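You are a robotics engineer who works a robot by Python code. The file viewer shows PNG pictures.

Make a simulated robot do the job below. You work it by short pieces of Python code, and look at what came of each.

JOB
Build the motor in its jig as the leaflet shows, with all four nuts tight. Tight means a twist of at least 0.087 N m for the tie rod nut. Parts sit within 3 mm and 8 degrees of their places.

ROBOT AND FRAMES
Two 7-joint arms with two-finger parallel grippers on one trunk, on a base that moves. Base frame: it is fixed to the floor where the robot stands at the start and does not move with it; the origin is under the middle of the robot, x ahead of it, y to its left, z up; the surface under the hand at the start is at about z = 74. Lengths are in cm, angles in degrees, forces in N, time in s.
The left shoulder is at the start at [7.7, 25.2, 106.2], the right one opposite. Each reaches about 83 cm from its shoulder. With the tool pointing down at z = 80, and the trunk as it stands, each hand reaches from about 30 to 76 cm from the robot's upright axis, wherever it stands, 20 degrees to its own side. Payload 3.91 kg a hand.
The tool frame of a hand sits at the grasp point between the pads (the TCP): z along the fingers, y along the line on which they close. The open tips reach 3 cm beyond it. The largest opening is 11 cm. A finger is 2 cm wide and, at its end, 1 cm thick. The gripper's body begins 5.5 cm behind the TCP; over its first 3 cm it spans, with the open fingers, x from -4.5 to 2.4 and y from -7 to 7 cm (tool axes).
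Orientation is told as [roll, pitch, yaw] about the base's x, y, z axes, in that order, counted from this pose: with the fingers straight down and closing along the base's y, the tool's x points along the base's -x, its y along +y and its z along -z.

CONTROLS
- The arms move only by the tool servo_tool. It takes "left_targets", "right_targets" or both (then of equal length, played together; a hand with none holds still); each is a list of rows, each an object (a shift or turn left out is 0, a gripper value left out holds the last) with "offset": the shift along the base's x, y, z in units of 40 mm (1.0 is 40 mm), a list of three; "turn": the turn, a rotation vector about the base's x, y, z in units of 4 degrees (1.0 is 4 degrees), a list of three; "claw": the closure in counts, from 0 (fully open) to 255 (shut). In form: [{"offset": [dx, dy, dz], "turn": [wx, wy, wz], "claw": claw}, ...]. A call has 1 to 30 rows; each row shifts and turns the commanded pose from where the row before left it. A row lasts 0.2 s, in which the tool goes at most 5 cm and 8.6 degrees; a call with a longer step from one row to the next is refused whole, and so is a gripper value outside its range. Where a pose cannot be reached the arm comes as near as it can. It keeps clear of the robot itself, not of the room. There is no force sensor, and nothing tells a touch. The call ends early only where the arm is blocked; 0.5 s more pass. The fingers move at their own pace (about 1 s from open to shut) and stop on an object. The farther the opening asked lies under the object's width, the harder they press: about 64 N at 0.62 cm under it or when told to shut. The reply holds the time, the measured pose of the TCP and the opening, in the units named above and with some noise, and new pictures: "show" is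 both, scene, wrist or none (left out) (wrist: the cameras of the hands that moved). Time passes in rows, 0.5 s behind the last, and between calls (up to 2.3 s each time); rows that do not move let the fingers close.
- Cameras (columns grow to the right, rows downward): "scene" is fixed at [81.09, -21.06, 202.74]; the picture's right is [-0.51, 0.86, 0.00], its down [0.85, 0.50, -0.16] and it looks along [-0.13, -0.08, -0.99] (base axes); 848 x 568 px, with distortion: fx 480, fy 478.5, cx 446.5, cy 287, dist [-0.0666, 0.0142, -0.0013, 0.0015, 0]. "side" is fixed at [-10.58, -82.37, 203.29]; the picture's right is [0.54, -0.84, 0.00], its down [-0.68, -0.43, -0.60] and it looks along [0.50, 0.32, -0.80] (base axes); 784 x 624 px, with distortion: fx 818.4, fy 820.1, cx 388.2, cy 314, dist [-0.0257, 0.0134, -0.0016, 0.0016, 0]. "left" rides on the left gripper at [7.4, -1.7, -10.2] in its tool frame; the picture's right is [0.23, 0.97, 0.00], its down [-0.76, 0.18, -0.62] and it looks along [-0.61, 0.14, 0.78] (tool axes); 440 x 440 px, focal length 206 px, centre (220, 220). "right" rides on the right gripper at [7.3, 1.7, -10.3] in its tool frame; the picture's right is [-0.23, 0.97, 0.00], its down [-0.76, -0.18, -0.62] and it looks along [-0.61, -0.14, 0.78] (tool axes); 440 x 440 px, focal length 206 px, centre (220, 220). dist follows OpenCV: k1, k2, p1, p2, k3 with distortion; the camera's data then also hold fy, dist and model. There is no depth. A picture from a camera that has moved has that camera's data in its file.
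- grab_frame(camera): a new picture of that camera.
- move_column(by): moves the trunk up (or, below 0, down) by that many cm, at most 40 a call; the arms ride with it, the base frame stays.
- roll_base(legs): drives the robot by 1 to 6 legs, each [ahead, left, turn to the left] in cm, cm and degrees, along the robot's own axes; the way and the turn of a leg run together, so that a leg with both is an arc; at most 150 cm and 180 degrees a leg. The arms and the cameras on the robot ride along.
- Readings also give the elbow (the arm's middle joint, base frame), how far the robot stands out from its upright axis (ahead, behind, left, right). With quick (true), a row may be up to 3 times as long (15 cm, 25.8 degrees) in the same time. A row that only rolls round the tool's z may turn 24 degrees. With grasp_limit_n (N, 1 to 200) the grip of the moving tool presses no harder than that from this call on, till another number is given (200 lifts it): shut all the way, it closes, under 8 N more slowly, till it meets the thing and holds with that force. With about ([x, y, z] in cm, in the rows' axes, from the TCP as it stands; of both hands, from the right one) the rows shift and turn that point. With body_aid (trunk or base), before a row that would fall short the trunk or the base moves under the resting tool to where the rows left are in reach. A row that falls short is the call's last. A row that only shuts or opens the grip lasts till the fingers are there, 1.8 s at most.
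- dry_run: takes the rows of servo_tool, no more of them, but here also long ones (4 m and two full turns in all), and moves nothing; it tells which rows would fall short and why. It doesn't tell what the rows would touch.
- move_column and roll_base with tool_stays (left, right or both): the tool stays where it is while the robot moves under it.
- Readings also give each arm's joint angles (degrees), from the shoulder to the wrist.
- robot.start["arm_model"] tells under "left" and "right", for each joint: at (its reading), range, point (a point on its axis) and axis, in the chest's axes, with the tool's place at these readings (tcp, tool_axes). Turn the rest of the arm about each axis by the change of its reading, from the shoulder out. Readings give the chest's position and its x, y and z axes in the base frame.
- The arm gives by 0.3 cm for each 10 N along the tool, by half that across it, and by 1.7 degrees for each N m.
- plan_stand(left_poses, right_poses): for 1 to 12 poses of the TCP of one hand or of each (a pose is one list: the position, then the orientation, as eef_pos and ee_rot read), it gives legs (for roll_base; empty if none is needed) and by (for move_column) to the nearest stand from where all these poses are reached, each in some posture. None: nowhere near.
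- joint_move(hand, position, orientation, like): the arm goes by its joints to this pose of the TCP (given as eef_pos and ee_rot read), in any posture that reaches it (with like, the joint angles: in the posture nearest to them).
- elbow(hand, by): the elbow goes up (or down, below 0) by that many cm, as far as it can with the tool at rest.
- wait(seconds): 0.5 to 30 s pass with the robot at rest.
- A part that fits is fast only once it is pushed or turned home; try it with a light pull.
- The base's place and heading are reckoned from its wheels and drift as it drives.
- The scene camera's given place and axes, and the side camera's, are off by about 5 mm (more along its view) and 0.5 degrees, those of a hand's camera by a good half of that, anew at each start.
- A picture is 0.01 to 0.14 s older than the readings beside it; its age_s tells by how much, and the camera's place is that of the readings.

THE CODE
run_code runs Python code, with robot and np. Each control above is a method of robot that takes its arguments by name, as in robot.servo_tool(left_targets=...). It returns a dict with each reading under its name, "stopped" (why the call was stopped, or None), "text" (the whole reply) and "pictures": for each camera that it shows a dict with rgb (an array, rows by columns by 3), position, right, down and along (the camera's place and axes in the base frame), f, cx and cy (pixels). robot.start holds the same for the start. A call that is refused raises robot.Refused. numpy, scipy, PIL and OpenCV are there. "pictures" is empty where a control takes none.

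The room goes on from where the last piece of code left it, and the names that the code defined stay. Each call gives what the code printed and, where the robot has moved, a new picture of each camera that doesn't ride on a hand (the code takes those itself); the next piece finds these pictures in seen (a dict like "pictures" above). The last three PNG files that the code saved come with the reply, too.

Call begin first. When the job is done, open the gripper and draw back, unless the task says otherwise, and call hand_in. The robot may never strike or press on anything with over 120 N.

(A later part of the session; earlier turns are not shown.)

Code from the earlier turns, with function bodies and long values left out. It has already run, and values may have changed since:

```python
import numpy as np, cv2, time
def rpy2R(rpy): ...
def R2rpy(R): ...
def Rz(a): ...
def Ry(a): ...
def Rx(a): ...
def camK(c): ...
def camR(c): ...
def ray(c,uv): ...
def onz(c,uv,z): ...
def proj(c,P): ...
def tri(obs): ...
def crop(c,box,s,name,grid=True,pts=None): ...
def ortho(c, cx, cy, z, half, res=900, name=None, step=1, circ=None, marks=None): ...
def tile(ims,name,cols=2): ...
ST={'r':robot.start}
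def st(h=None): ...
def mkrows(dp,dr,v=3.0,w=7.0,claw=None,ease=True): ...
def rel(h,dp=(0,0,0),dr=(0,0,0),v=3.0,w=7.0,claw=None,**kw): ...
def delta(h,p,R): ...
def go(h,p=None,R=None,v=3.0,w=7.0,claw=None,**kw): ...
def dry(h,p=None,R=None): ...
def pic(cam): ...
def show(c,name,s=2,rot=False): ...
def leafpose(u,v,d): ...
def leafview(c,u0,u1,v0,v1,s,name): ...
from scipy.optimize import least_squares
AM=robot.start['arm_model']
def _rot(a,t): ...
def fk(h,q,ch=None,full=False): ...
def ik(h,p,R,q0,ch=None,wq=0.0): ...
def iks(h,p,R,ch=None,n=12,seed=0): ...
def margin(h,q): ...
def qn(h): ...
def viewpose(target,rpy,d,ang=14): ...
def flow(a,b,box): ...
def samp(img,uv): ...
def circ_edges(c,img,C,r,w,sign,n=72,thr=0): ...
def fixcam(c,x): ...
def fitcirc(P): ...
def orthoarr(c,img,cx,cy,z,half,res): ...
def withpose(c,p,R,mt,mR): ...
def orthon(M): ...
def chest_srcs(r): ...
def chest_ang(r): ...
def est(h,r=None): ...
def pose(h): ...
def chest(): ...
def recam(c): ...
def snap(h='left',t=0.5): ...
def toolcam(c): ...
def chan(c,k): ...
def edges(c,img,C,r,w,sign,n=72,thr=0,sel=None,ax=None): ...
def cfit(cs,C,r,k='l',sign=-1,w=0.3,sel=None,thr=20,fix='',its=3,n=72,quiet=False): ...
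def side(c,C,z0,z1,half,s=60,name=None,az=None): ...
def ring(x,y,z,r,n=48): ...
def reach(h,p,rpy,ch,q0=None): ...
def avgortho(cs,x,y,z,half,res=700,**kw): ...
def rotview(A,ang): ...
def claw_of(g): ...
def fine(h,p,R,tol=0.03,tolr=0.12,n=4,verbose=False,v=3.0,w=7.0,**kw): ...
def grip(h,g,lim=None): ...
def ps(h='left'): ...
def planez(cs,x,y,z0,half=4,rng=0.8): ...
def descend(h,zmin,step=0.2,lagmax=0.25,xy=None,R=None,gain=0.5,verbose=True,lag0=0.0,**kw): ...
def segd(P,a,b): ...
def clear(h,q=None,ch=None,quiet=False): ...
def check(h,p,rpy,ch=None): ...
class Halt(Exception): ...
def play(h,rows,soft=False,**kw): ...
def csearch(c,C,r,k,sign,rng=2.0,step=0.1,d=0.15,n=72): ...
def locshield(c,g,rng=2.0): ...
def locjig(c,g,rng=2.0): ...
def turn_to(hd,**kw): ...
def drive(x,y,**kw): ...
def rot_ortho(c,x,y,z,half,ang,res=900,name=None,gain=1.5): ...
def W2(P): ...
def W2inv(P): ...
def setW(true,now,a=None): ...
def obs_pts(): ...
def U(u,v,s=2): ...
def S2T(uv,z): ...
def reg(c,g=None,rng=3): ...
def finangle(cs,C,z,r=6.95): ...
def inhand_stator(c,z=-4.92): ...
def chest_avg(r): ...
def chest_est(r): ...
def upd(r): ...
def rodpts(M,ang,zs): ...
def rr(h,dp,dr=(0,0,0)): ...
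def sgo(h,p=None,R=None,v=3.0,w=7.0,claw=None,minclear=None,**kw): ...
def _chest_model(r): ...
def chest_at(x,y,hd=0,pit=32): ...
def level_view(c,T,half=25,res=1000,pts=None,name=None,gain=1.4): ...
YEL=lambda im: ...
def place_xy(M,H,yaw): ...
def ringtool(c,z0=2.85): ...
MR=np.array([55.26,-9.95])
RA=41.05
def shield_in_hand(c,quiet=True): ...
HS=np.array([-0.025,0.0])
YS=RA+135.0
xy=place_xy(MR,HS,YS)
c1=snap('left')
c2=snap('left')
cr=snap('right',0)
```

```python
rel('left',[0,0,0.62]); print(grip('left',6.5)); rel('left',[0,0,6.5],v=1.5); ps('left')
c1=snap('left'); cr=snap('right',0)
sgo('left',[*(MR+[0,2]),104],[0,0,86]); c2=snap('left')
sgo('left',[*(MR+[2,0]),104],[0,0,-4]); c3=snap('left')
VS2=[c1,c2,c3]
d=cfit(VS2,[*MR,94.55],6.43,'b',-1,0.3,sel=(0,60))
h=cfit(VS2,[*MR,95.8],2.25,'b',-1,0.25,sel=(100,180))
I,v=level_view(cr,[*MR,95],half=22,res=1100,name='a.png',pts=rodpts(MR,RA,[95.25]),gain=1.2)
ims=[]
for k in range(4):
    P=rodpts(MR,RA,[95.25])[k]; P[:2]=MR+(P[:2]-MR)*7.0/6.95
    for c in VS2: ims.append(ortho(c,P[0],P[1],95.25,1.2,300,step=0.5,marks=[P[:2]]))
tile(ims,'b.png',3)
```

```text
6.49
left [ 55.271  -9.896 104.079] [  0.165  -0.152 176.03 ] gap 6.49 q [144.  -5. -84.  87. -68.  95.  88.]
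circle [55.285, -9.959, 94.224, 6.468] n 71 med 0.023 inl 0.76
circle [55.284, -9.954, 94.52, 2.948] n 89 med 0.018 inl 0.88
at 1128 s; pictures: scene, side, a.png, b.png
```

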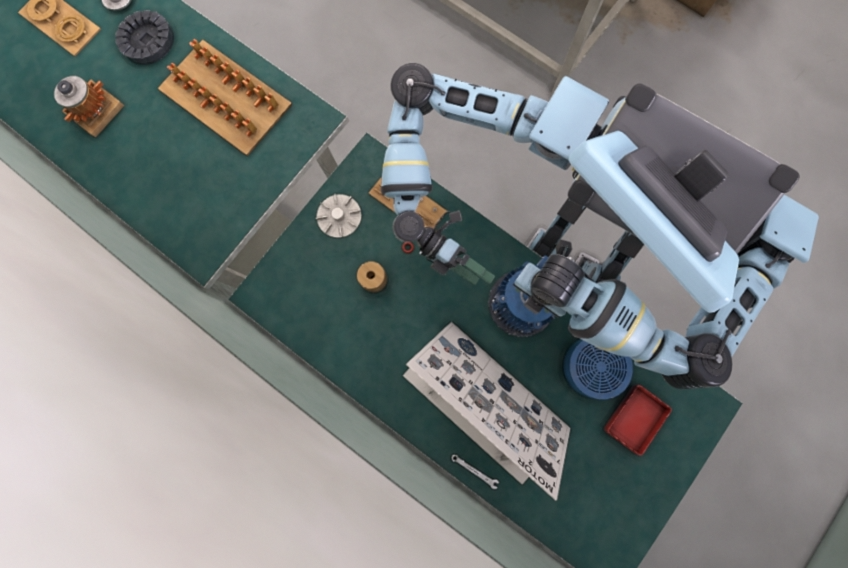

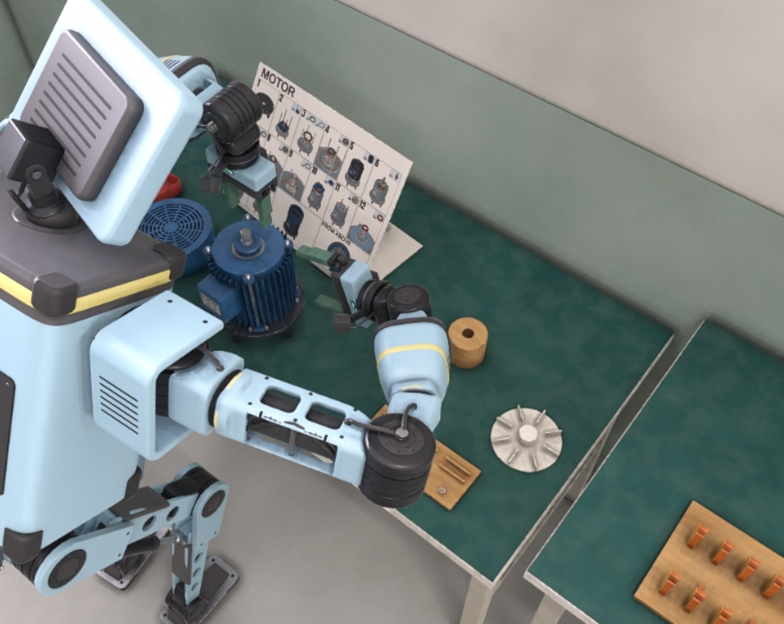

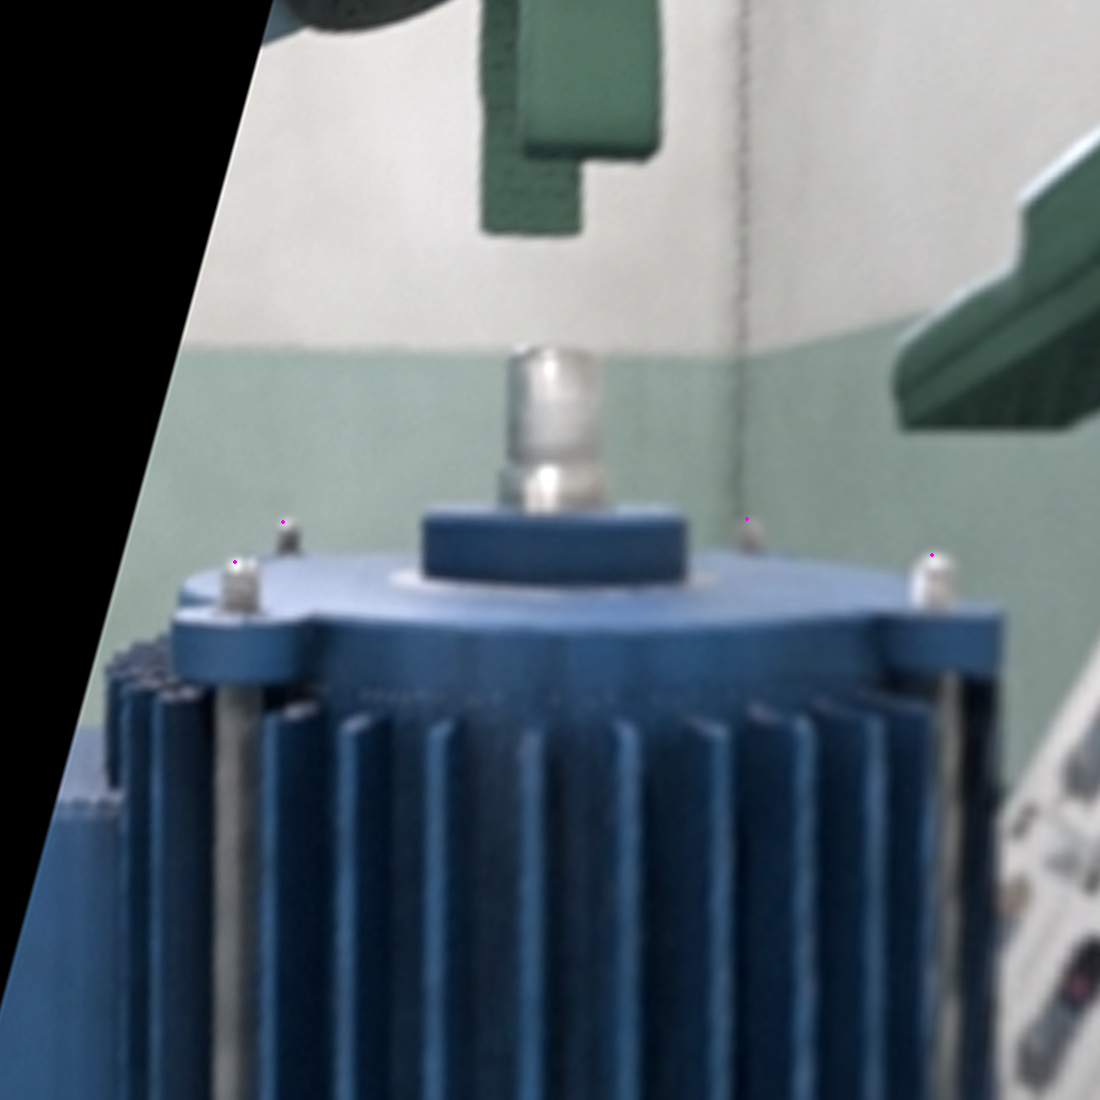

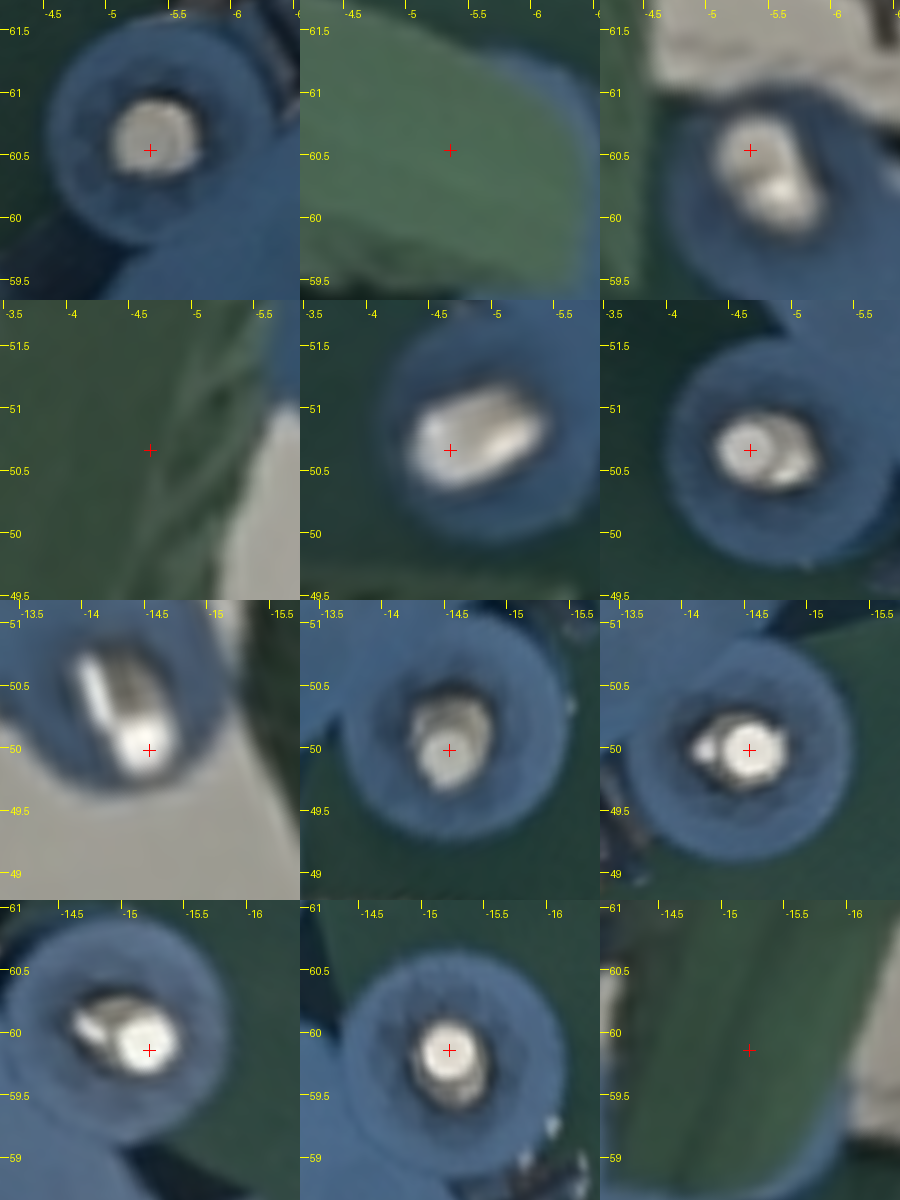

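```python
MR=np.array([55.28,-9.955])
sgo('right',[57,-32,100],[40,0,0],minclear=3)
sgo('right',[54,-44,98],[0,0,0],minclear=3,claw=claw_of(3)); ps('right')
sgo('left',[57,10,106],[0,0,0],minclear=3,claw=claw_of(2))
r=upd(robot.move_column(by=12,tool_stays='both')); ps('right'); ps('left'); print(chest_ang(ST['r'])[1:])
sgo('left',[57,10,102],[-40,0,0],minclear=3)
sgo('left',[58,7,94],[-72,0,0],minclear=3); ps('left')
sgo('right',[45.5,-50,86],[0,0,0],minclear=3); ps('right')
c1=snap('right'); cl=snap('left',0)
tile([show(c1,None),show(cl,None)],'a.png')
```

```text
right [ 54.041 -43.971  98.047] [-0.115  0.07   0.311] gap 8.29 q [ 119.   90.  -68.  121.  100. -107.   34.]
right [ 54.064 -43.977  97.928] [0.149 0.248 0.345] gap 2.98 q [104.  88. -86. 119.  88. -87.  32.]
left [ 56.823  10.038 105.867] [-0.139 -0.071  0.03 ] gap 1.96 q [123.  29. -94. 114. -79.  88. -98.]
(np.float64(20.886689937336424), np.float64(1.6112942271892097))
left [58.02   6.841 94.049] [-72.431   0.336  -0.47 ] gap 1.96 q [  70.   47.  -72.  107.  -53.   36. -163.]
right [ 45.323 -50.084  86.004] [-0.254  0.028 -0.046] gap 2.98 q [ 89. 100. -99. 119.  77. -62.  24.]
at 1143 s; pictures: scene, side, a.png
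```

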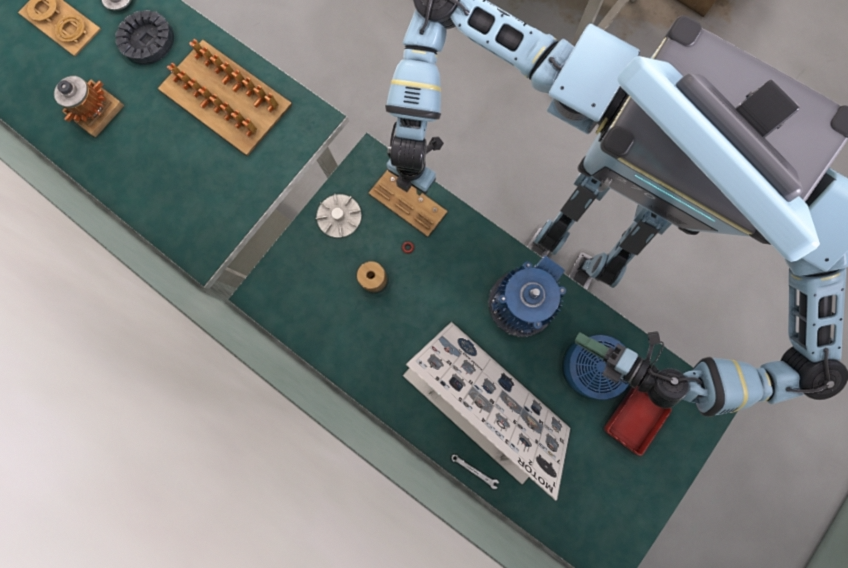

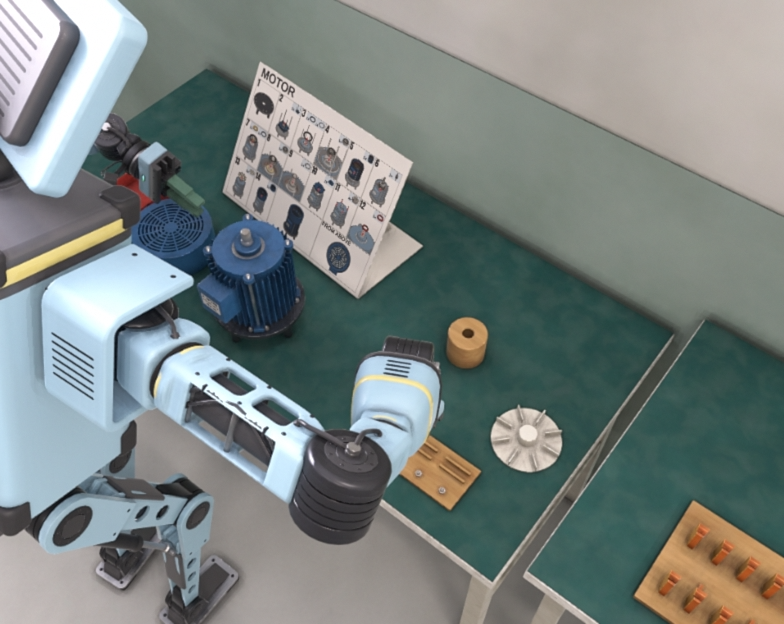

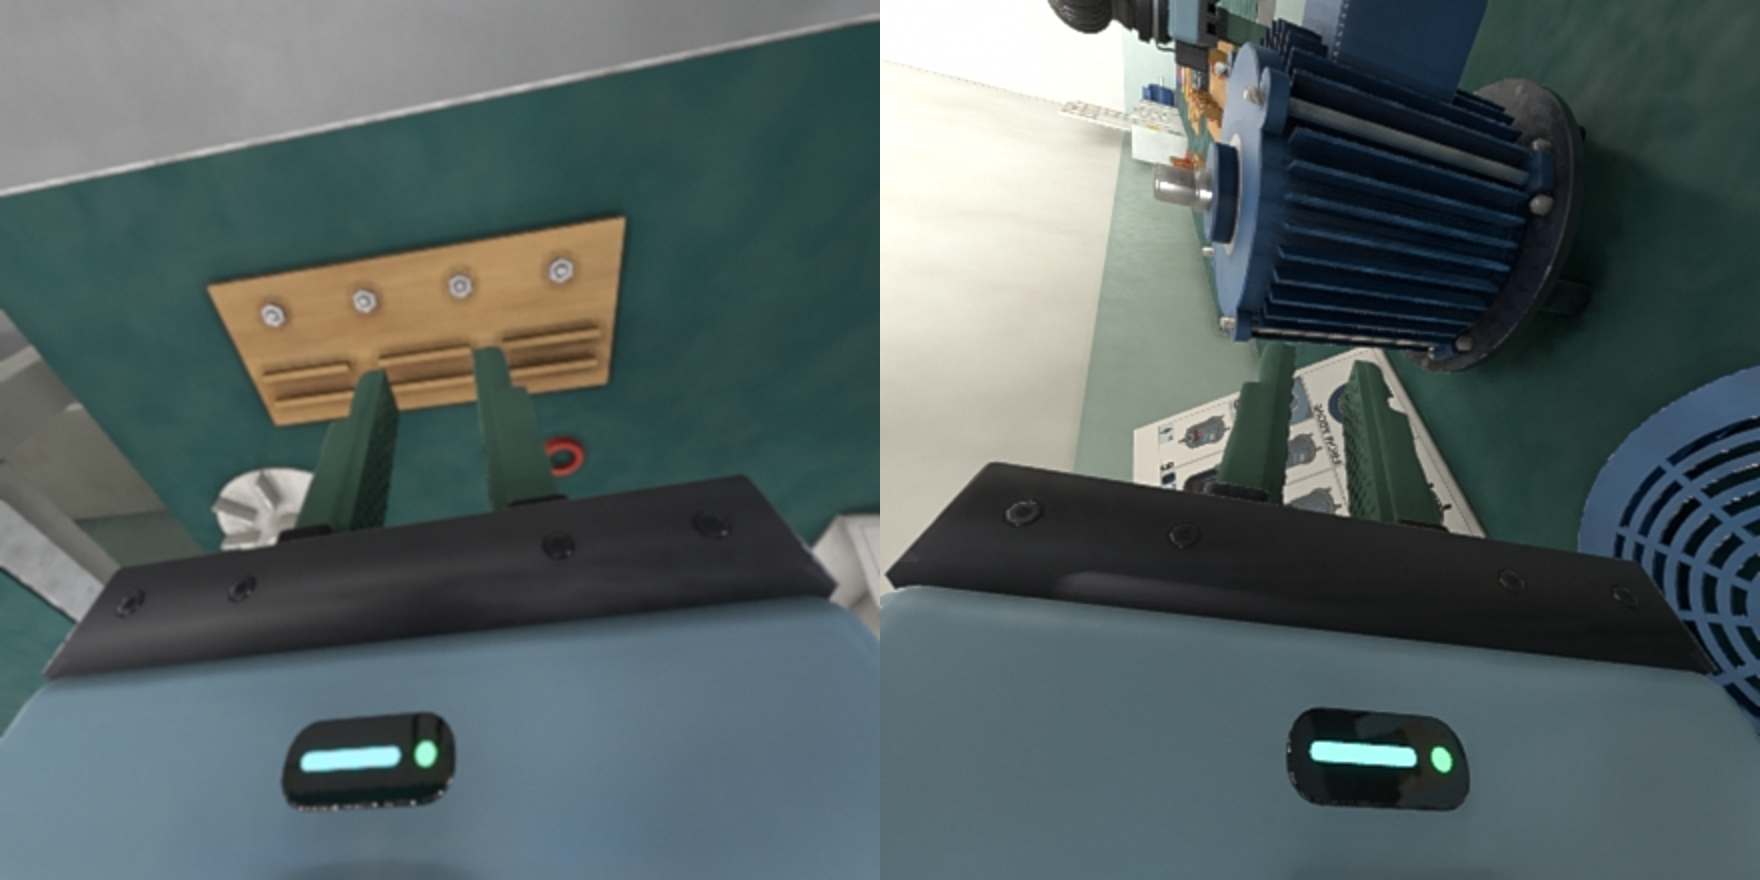

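```python
NG=np.array([onz(c1,[u/2,v/2],75.45)[:2] for u,v in [(561,270),(460,286),(364,300),(272,314)]]); print(NG)
VN=[]
for p,yaw in [((47,-46.3),0),((46.5,-56),0),((44,-53),90),((44.7,-43.5),90)]:
    sgo('right',[*p,80.5],[0,0,yaw],minclear=3); VN.append(snap('right'))
ps('right')
ims=[]
for k in range(4):
    for c in VN: ims.append(ortho(c,*NG[k],75.45,1.0,300,step=0.5,marks=[NG[k]]))
tile(ims,'a.png',4)
```

```text
[[ 45.105 -43.713]
 [ 44.733 -48.632]
 [ 44.304 -53.518]
 [ 43.902 -58.424]]
right [ 44.643 -43.508  80.512] [ 0.079 -0.015 90.171] gap 2.98 q [ 77.  91. -98. 123.  65. -56. -49.]
at 1152 s; pictures: scene, side, a.png
```

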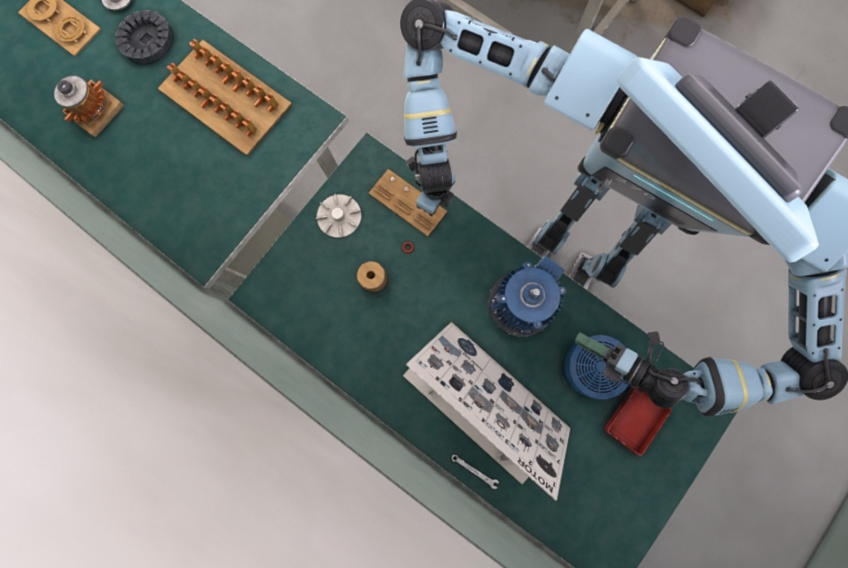

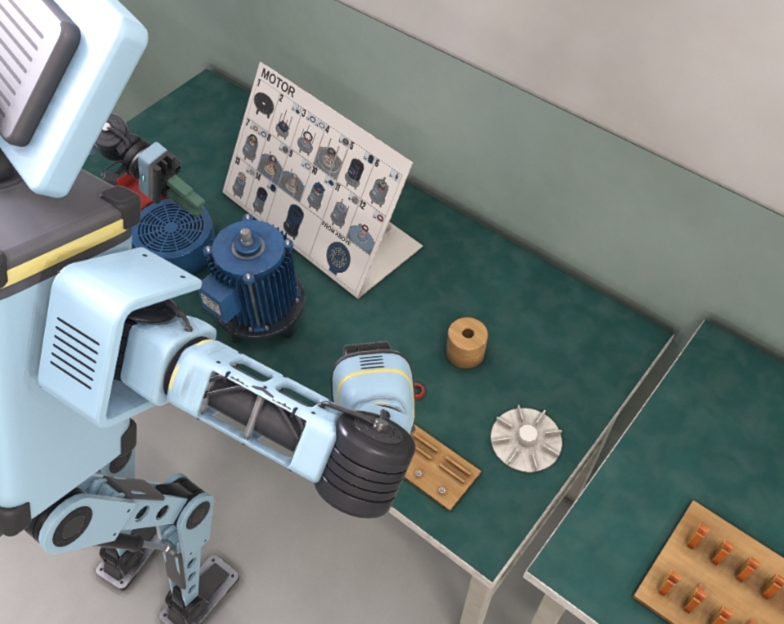

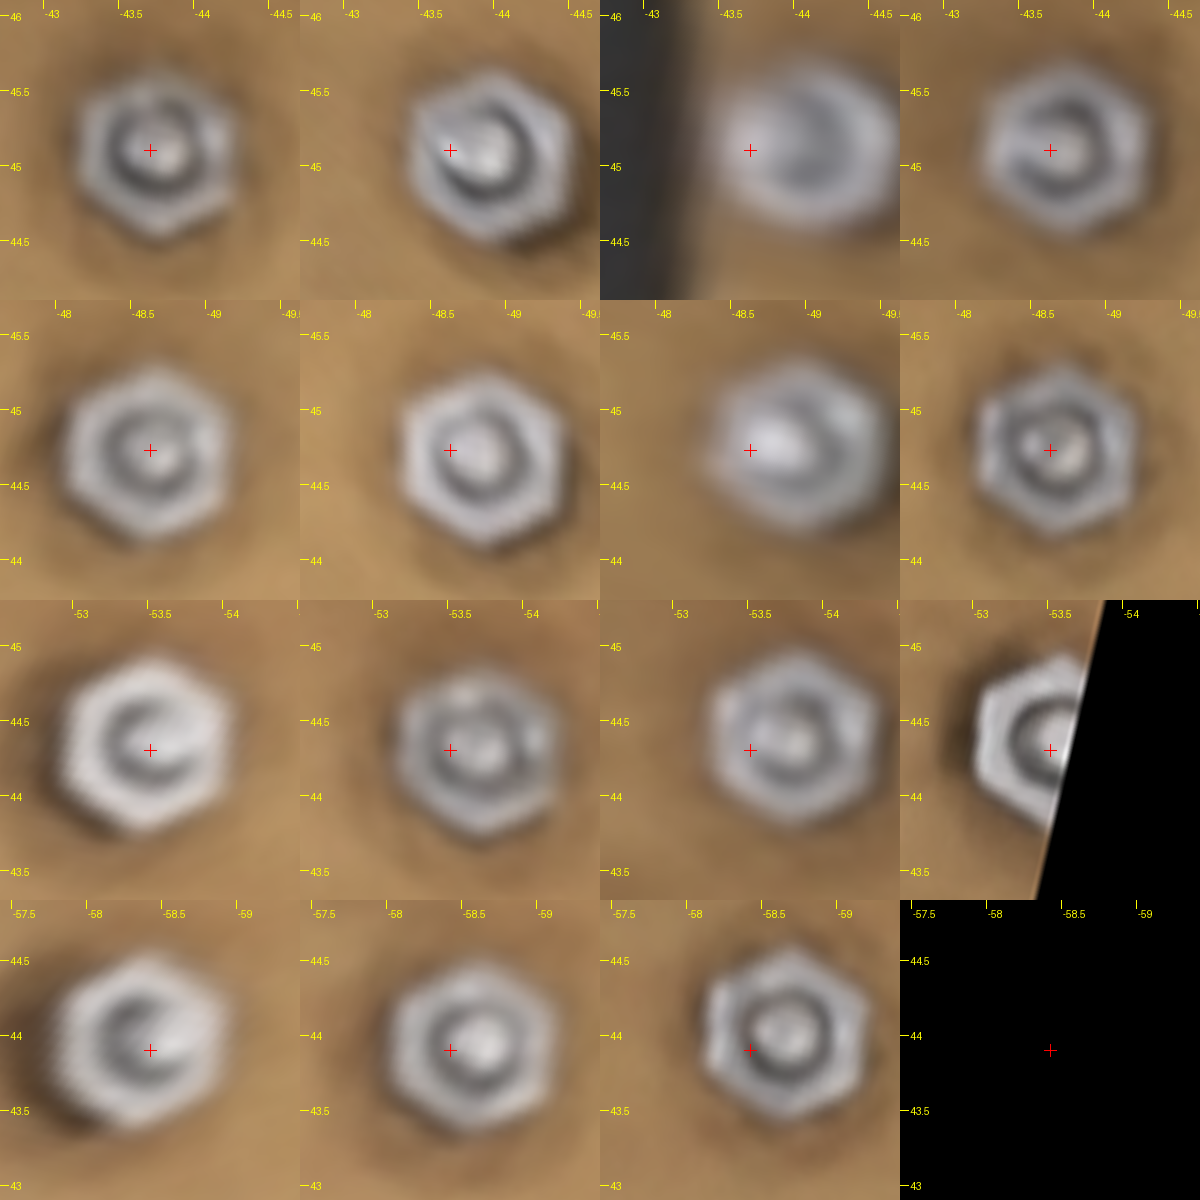

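```python
open('lib17.py','w').write('''
def hexr(a,ang,af):
    """radius of a hexagon at angle a (rad); ang = direction of a flat's normal (deg)"""
    d=(a-np.radians(ang)+np.pi/6)%(np.pi/3)-np.pi/6; return af/2/np.cos(d)
def hfit(cs,C,ang,k='b-r',sign=-1,sel=(70,180),af=1.0,fix='f',w=0.22,thr=15,quiet=False,mask=None):
    if isinstance(cs,dict): cs=[cs]
    x=np.r_[np.array(C,float),ang,af]; free=[i for i,nm in enumerate('xyzaf') if nm not in fix]; ims=[chan(c,k) for c in cs]
    for it in range(3):
        E=[edges(c,im,x[:3],0.54*x[4],w,sign,72,thr,sel) for c,im in zip(cs,ims)]
        def f(v):
            y=x.copy(); y[free]=v; out=[]
            for c,e in zip(cs,E):
                if len(e):
                    d=onz(c,e,y[2])[:,:2]-y[:2]; a=np.arctan2(d[:,1],d[:,0]); out.append(np.linalg.norm(d,axis=1)-np.minimum(hexr(a,y[3],y[4]),0.565*y[4]))
            return np.concatenate(out)
        s=least_squares(f,x[free],loss='cauchy',f_scale=0.02,x_scale=np.array([.1,.1,.1,10,.1])[free]); x[free]=s.x
    if not quiet: print('hex',np.round(x,3).tolist(),'n',len(s.fun),'med %.3f'%np.median(np.abs(s.fun)))
    return x
def hexpts(x,dz=0):
    a=np.radians(np.arange(0,360,10.)); r=hexr(a,x[3],x[4]); return np.c_[x[0]+r*np.cos(a),x[1]+r*np.sin(a),np.full(36,x[2]+dz)]
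def zoom(c,P,half=22,s=12,pts=None,gain=1.3):
    uv=proj(c,P); d=dict(c); d['rgb']=np.clip(c['rgb']*gain,0,255).astype(np.uint8); u,v=int(round(uv[0])),int(round(uv[1]))
    return crop(d,(u-half,v-half,u+half,v+half),s,None,grid=False,pts=None if pts is None else proj(c,pts))
def spin(h,deg,dz=0.0,step=20.0,about=None,ease=True,**kw):
    """roll about the upright through the TCP (or about), deg>0 anticlockwise from above"""
    rows=mkrows([0,0,dz],[0,0,deg],3.0,step,ease=ease)
    if about is not None: kw['about']=[float(v) for v in about]
    return play(h,rows,**kw)
''')
exec(open('lib17.py').read())
N0=np.array([45.11,-43.78])
sgo('right',[*N0,79.8],[0,0,-3],claw=claw_of(2.4)); ca=snap('right'); ps('right')
sgo('right',[*N0,79.8],[0,0,90]); sgo('right',[*N0,79.8],[0,0,177]); cb=snap('right'); ps('right')
x=hfit([ca,cb],[*N0,75.45],87,fix='')
x=hfit([ca,cb],[*N0,75.45],87)
tile([zoom(c,x[:3],pts=hexpts(x)) for c in (ca,cb)],'a.png')
```

```text
right [ 45.143 -43.799  79.84 ] [ 0.148 -0.074 -3.254] gap 2.42 q [ 72.  90. -94. 122.  65. -55.  44.]
right [ 45.184 -43.651  79.795] [ -0.276   0.062 176.593] gap 2.42 q [  64.   90.  -85.  122.   65.  -55. -136.]
hex [45.192, -43.708, 75.168, 85.849, 1.06] n 88 med 0.019
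hex [45.196, -43.706, 75.241, 88.375, 1.0] n 88 med 0.017
at 1163 s; pictures: scene, side, a.png
```

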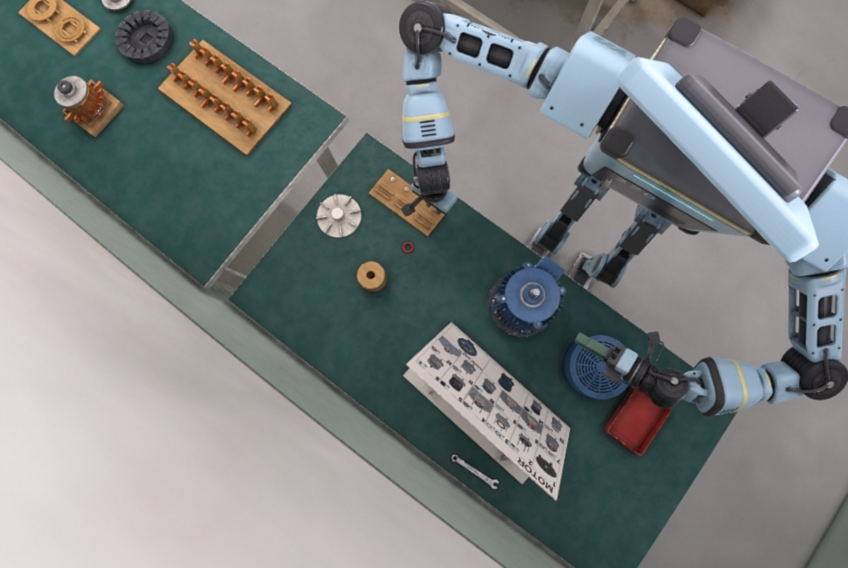

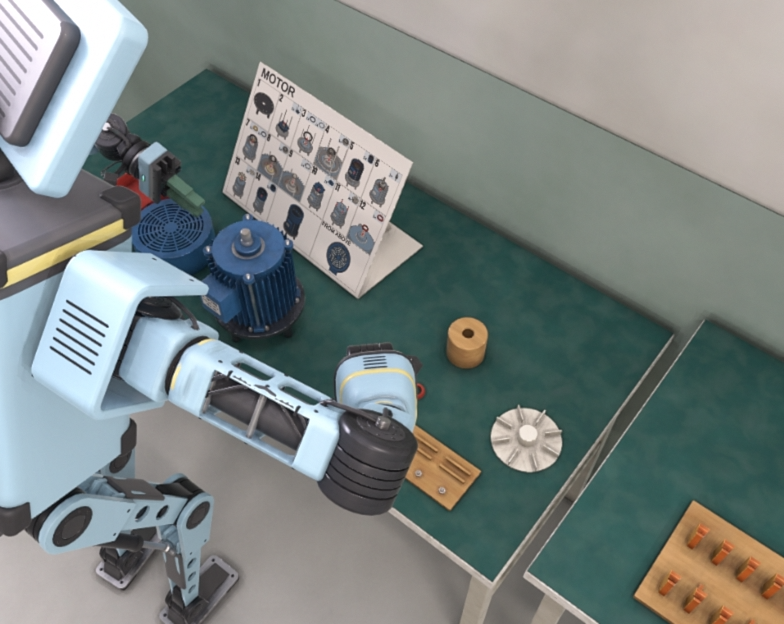

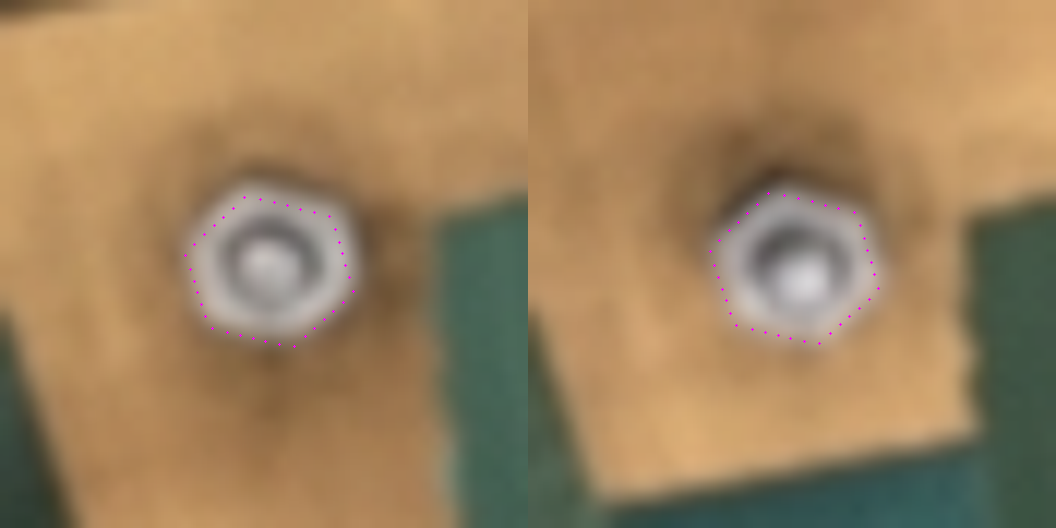

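```python
N0=x[:2].copy()
go('right',[*N0,78.6],[0,0,177],v=0.8,claw=claw_of(1.9)); fine('right',[*N0,78.5],[0,0,177]); ps('right')
z,lag=descend('right',77.3,0.1,0.2,xy=N0,R=[0,0,177]); ps('right')
ZB=z
rel('right',[0,0,lag+0.12]); ps('right')
c0=snap('right')
xt=hfit([c0],[*N0,75.25],87,fix='zf'); print('nut - tcp',xt[:2]-c0['tp'][:2])
zoom(c0,xt[:3],half=30,s=12,pts=hexpts(xt)).save('a.png')
```

```text
right [ 45.223 -43.649  78.466] [ -0.302   0.116 177.114] gap 1.94 q [  63.   88.  -86.  120.   64.  -54. -136.]
78.35(-0.02|45.10,-43.61) 78.26(-0.00|45.22,-43.69) 78.13(-0.04|45.16,-43.74) 78.05(-0.02|45.20,-43.66) 77.94(-0.02|45.19,-43.77) 77.86(-0.01|45.27,-43.79) 77.74(-0.03|45.22,-43.76) 77.69(0.03|45.30,-43.75) 77.63(0.07|45.17,-43.63) 77.62(0.16|45.12,-43.68) 77.64(0.28|45.16,-43.69)
right [ 45.158 -43.69   77.641] [  0.027   0.014 177.117] gap 1.96 q [  62.   87.  -86.  119.   63.  -53. -135.]
right [ 45.19  -43.792  77.821] [ -0.01    0.005 177.049] gap 1.96 q [  62.   88.  -86.  119.   63.  -54. -135.]
hex [45.153, -43.735, 75.25, 87.238, 1.0] n 44 med 0.021
nut - tcp [-0.016 -0.017]
at 1174 s; pictures: scene, side, a.png
```

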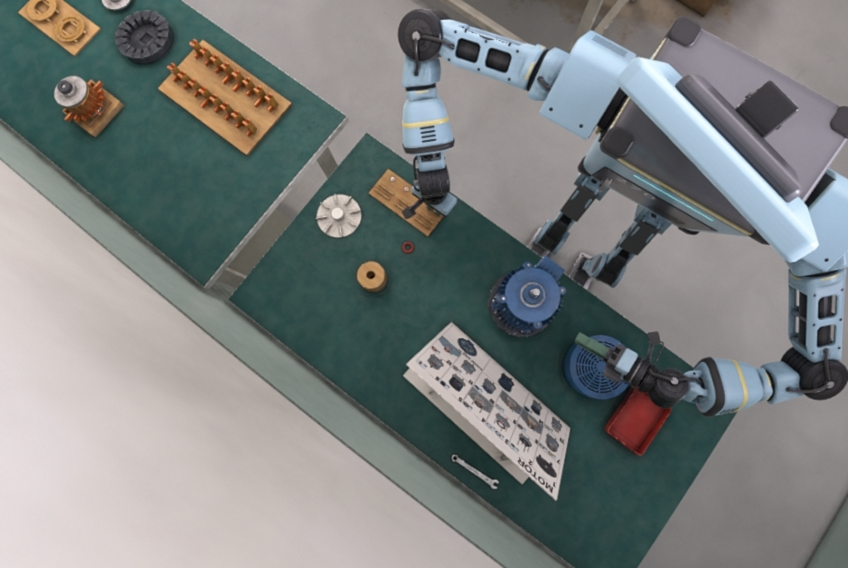

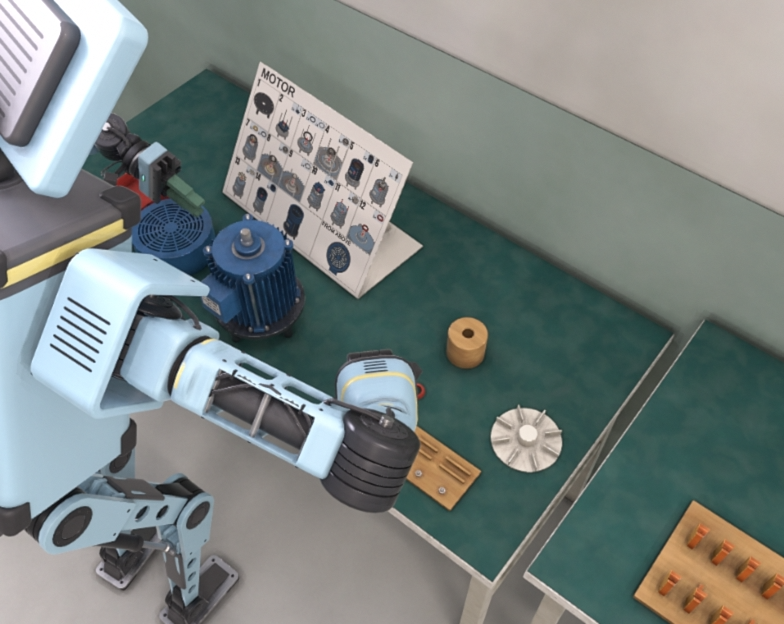

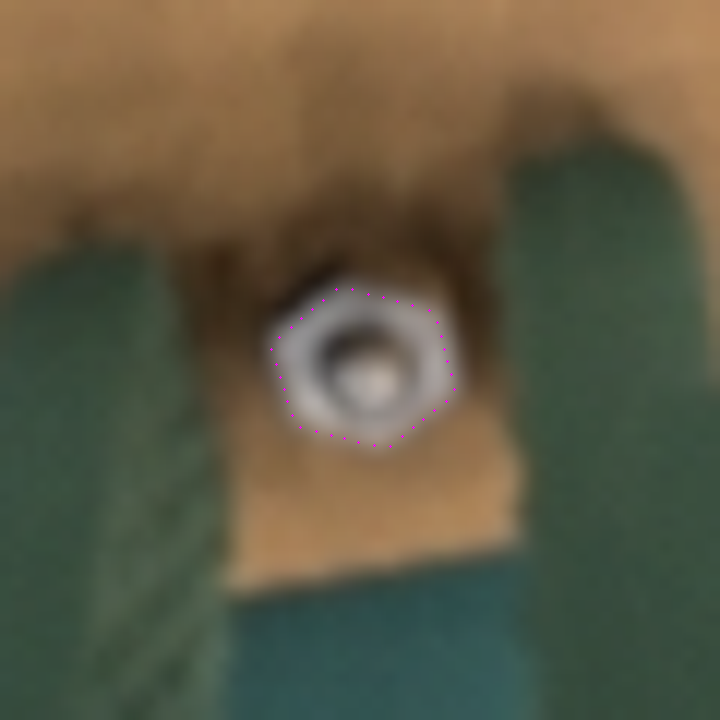

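```python
rel('right',[0,0,-0.12]); ps('right')
print(grip('right',0,20)); ps('right'); zg=np.mean([snap('right')['tp'][2] for i in range(3)]); print('grip z',zg)
c0=snap('right',0)
rel('right',[0,0,1.2],v=0.4); c1=snap('right'); ps('right')
rel('right',[0,0,3],v=1.5); c2=snap('right'); ps('right')
ZT=zg-(74.63+0.52); print('nut top in tool',ZT)
T0=np.array([0,0,ZT,90,1.0])
tile([zoom(toolcam(c),[0,0,ZT],half=22,s=12,pts=hexpts(T0)) for c in (c0,c1,c2)],'a.png',3)
for c in (c0,c1,c2): cfit([toolcam(c)],[0,0,ZT],0.28,'l',1,0.14,fix='z',thr=10)
```

```text
right [ 45.145 -43.7    77.67 ] [ -0.09   -0.073 177.069] gap 1.96 q [  62.   88.  -86.  119.   63.  -53. -135.]
0.88
right [ 45.145 -43.7    77.67 ] [ -0.09   -0.073 177.069] gap 0.88 q [  62.   88.  -86.  119.   63.  -53. -135.]
grip z 77.66996159653165
right [ 45.145 -43.777  78.868] [ -0.009  -0.055 176.955] gap 0.88 q [  63.   89.  -85.  120.   64.  -55. -136.]
right [ 45.053 -43.756  81.868] [ -0.082  -0.039 177.13 ] gap 0.88 q [  64.   92.  -82.  124.   67.  -58. -137.]
nut top in tool 2.519961596531658
circle [0.084, -0.038, 2.52, 0.194] n 63 med 0.016 inl 0.81
circle [-0.068, 0.019, 2.52, 0.249] n 43 med 0.005 inl 1.00
circle [-0.029, 0.079, 2.52, 0.302] n 72 med 0.022 inl 0.71
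at 1181 s; pictures: scene, side, a.png
```

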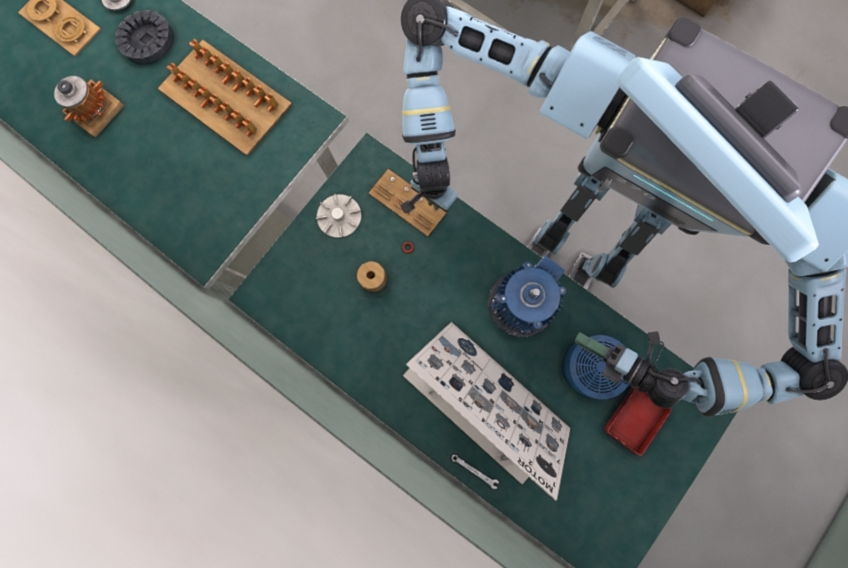

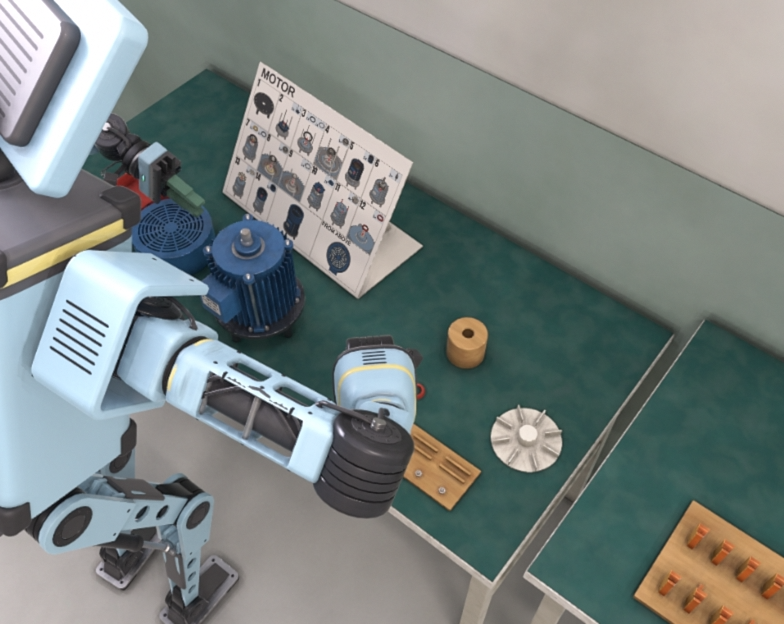

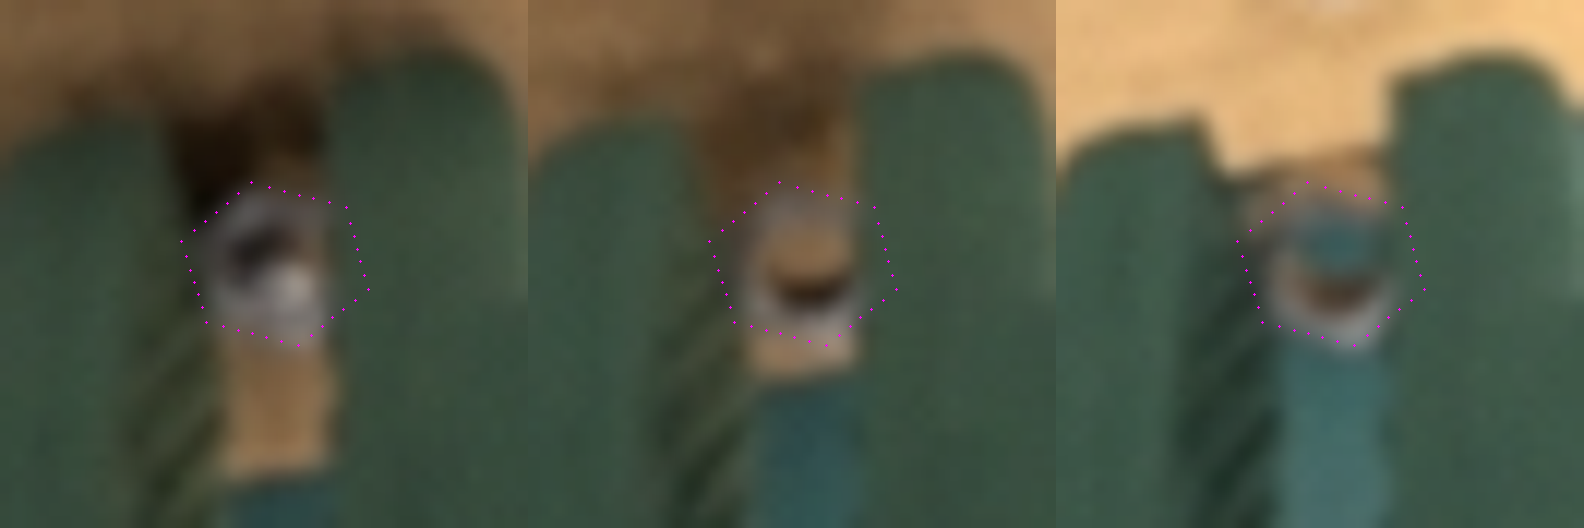

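```python
def rodxy(k): 
    a=np.radians(RA+90*k); return MR+7.0*np.array([np.cos(a),np.sin(a)])
sgo('right',[48,-38,95],[0,0,177],minclear=3)
sgo('right',[50,-24,103],[0,0,177],minclear=3)
P=rodxy(2); VV=[]
def viewrod(P,yaw,z=100.2,off=2.5):
    d=rpy2R([0,0,yaw])[:2,0]
    sgo('right',[*(P-off*d),z],[0,0,yaw]); return snap('right')
sgo('right',[*P,102.5],[0,0,177])
VV.append(viewrod(P,177,102.5)); ps('right')
VV.append(viewrod(P,87,102.5))
VV.append(viewrod(P,-3,102.5)); ps('right')
ims=[]
for k in range(4):
    for c in VV: ims.append(ortho(c,*rodxy(k),95.2,1.0,300,step=0.5,marks=[rodxy(k)]))
tile(ims,'a.png',3)
cfit(VV,[*MR,94.5],2.95,'r-b',-1,0.25)
```

```text
right [ 47.655 -14.366 102.366] [ -0.024   0.01  176.972] gap 0.88 q [ 101.   43.  -76.  139.   91. -100.  -80.]
right [ 52.411 -14.636 102.496] [-0.178 -0.49  -3.037] gap 0.88 q [ 102.   43.  -76.  130.   90. -100.   91.]
circle [55.35, -9.968, 94.568, 2.945] n 165 med 0.020 inl 0.79
at 1194 s; pictures: scene, side, a.png
```

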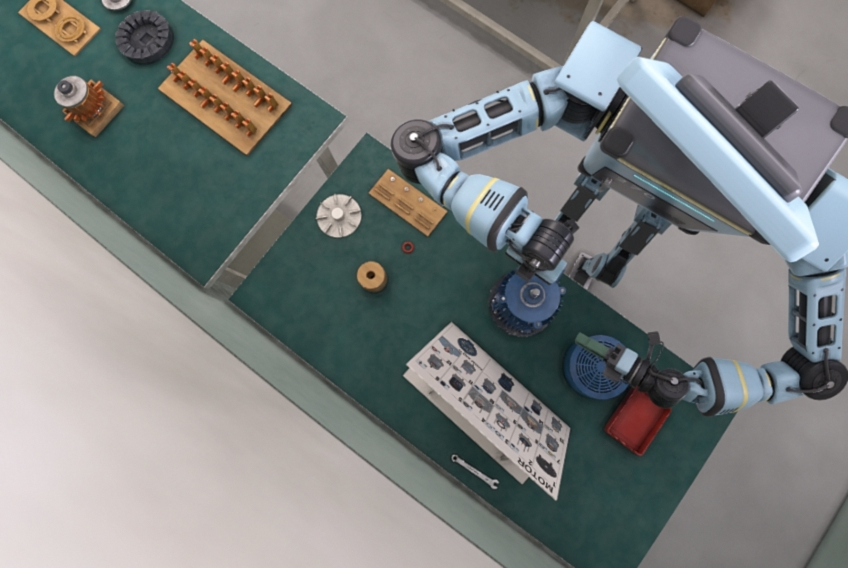

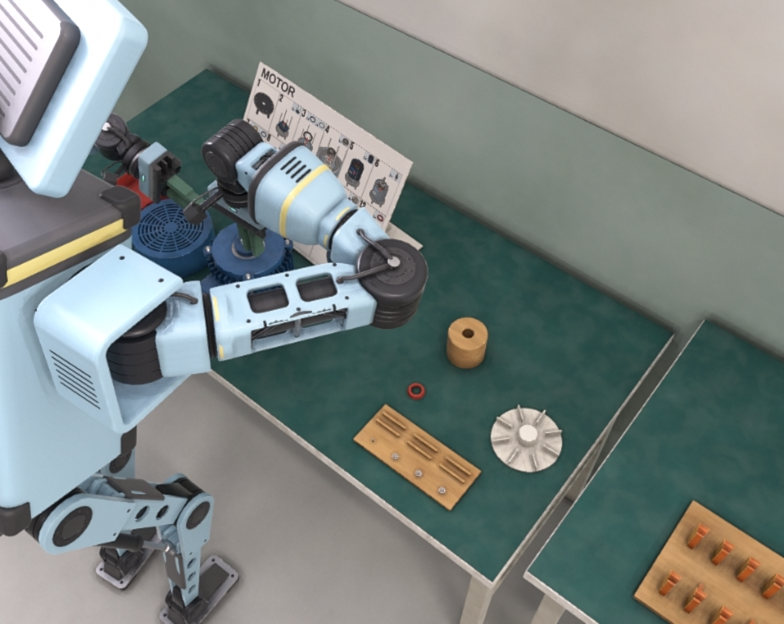

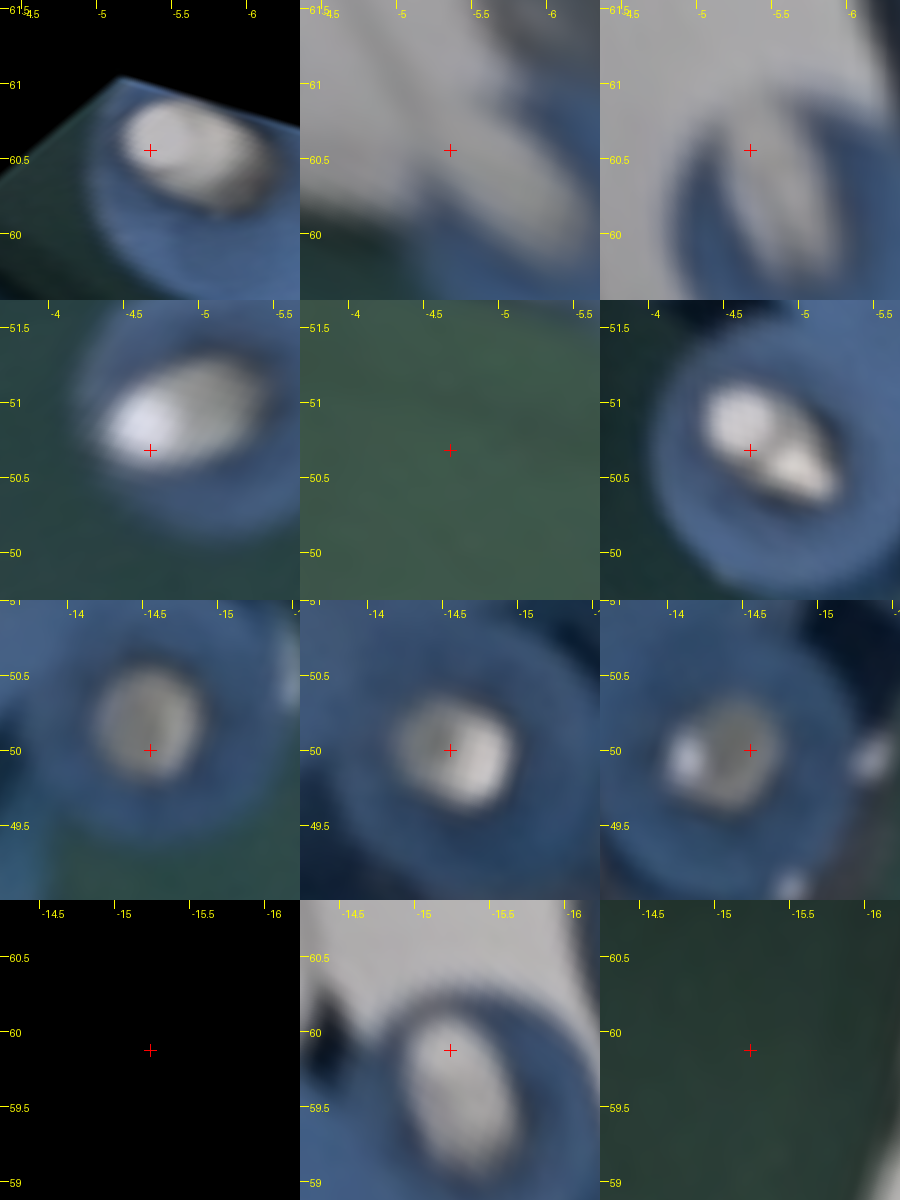

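```python
print(np.array(AM['right']['range']).T)
for k in range(4):
    try: cfit(VS2,[*rodxy(k),94.58],0.92,'b',-1,0.2,thr=30,sel=None,fix='z')
    except Exception as e: print(e)
P=np.array([50.07,-14.49])
sgo('right',[*P,102.5],[0,0,-3]); spin('right',120); spin('right',120); ps('right')
fine('right',[*P,100.9],[0,0,237],v=1); ps('right')
c1=snap('right'); cl=snap('left',0)
a=ortho(c1,*P,94.58,2.0,700,step=0.5,circ=[(*P,0.92)],marks=[P])
I,v=level_view(cl,[*P,96],half=10,res=700,pts=np.array([[*P,z] for z in (94.58,95.25,97.86)]),gain=1.3)
tile([a,I],'a.png')
```

```text
[[ -66.  -23. -147.    2. -164. -115. -172.]
 [ 170.  147.  147.  144.  164.  115.  172.]]
circle [60.594, -5.335, 94.58, 0.936] n 135 med 0.022 inl 0.74
circle [50.672, -4.683, 94.58, 0.953] n 131 med 0.020 inl 0.72
circle [49.973, -14.562, 94.58, 0.942] n 182 med 0.029 inl 0.67
circle [59.894, -15.243, 94.58, 0.911] n 170 med 0.034 inl 0.61
right [ 50.119 -14.608 102.38 ] [  -0.173    0.162 -123.043] gap 0.88 q [ 101.   44.  -75.  135.   91. -101. -145.]
right [ 50.047 -14.427 100.858] [   0.111   -0.525 -123.105] gap 0.88 q [  99.   43.  -76.  135.   88. -100. -145.]
at 1202 s; pictures: scene, side, a.png
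```

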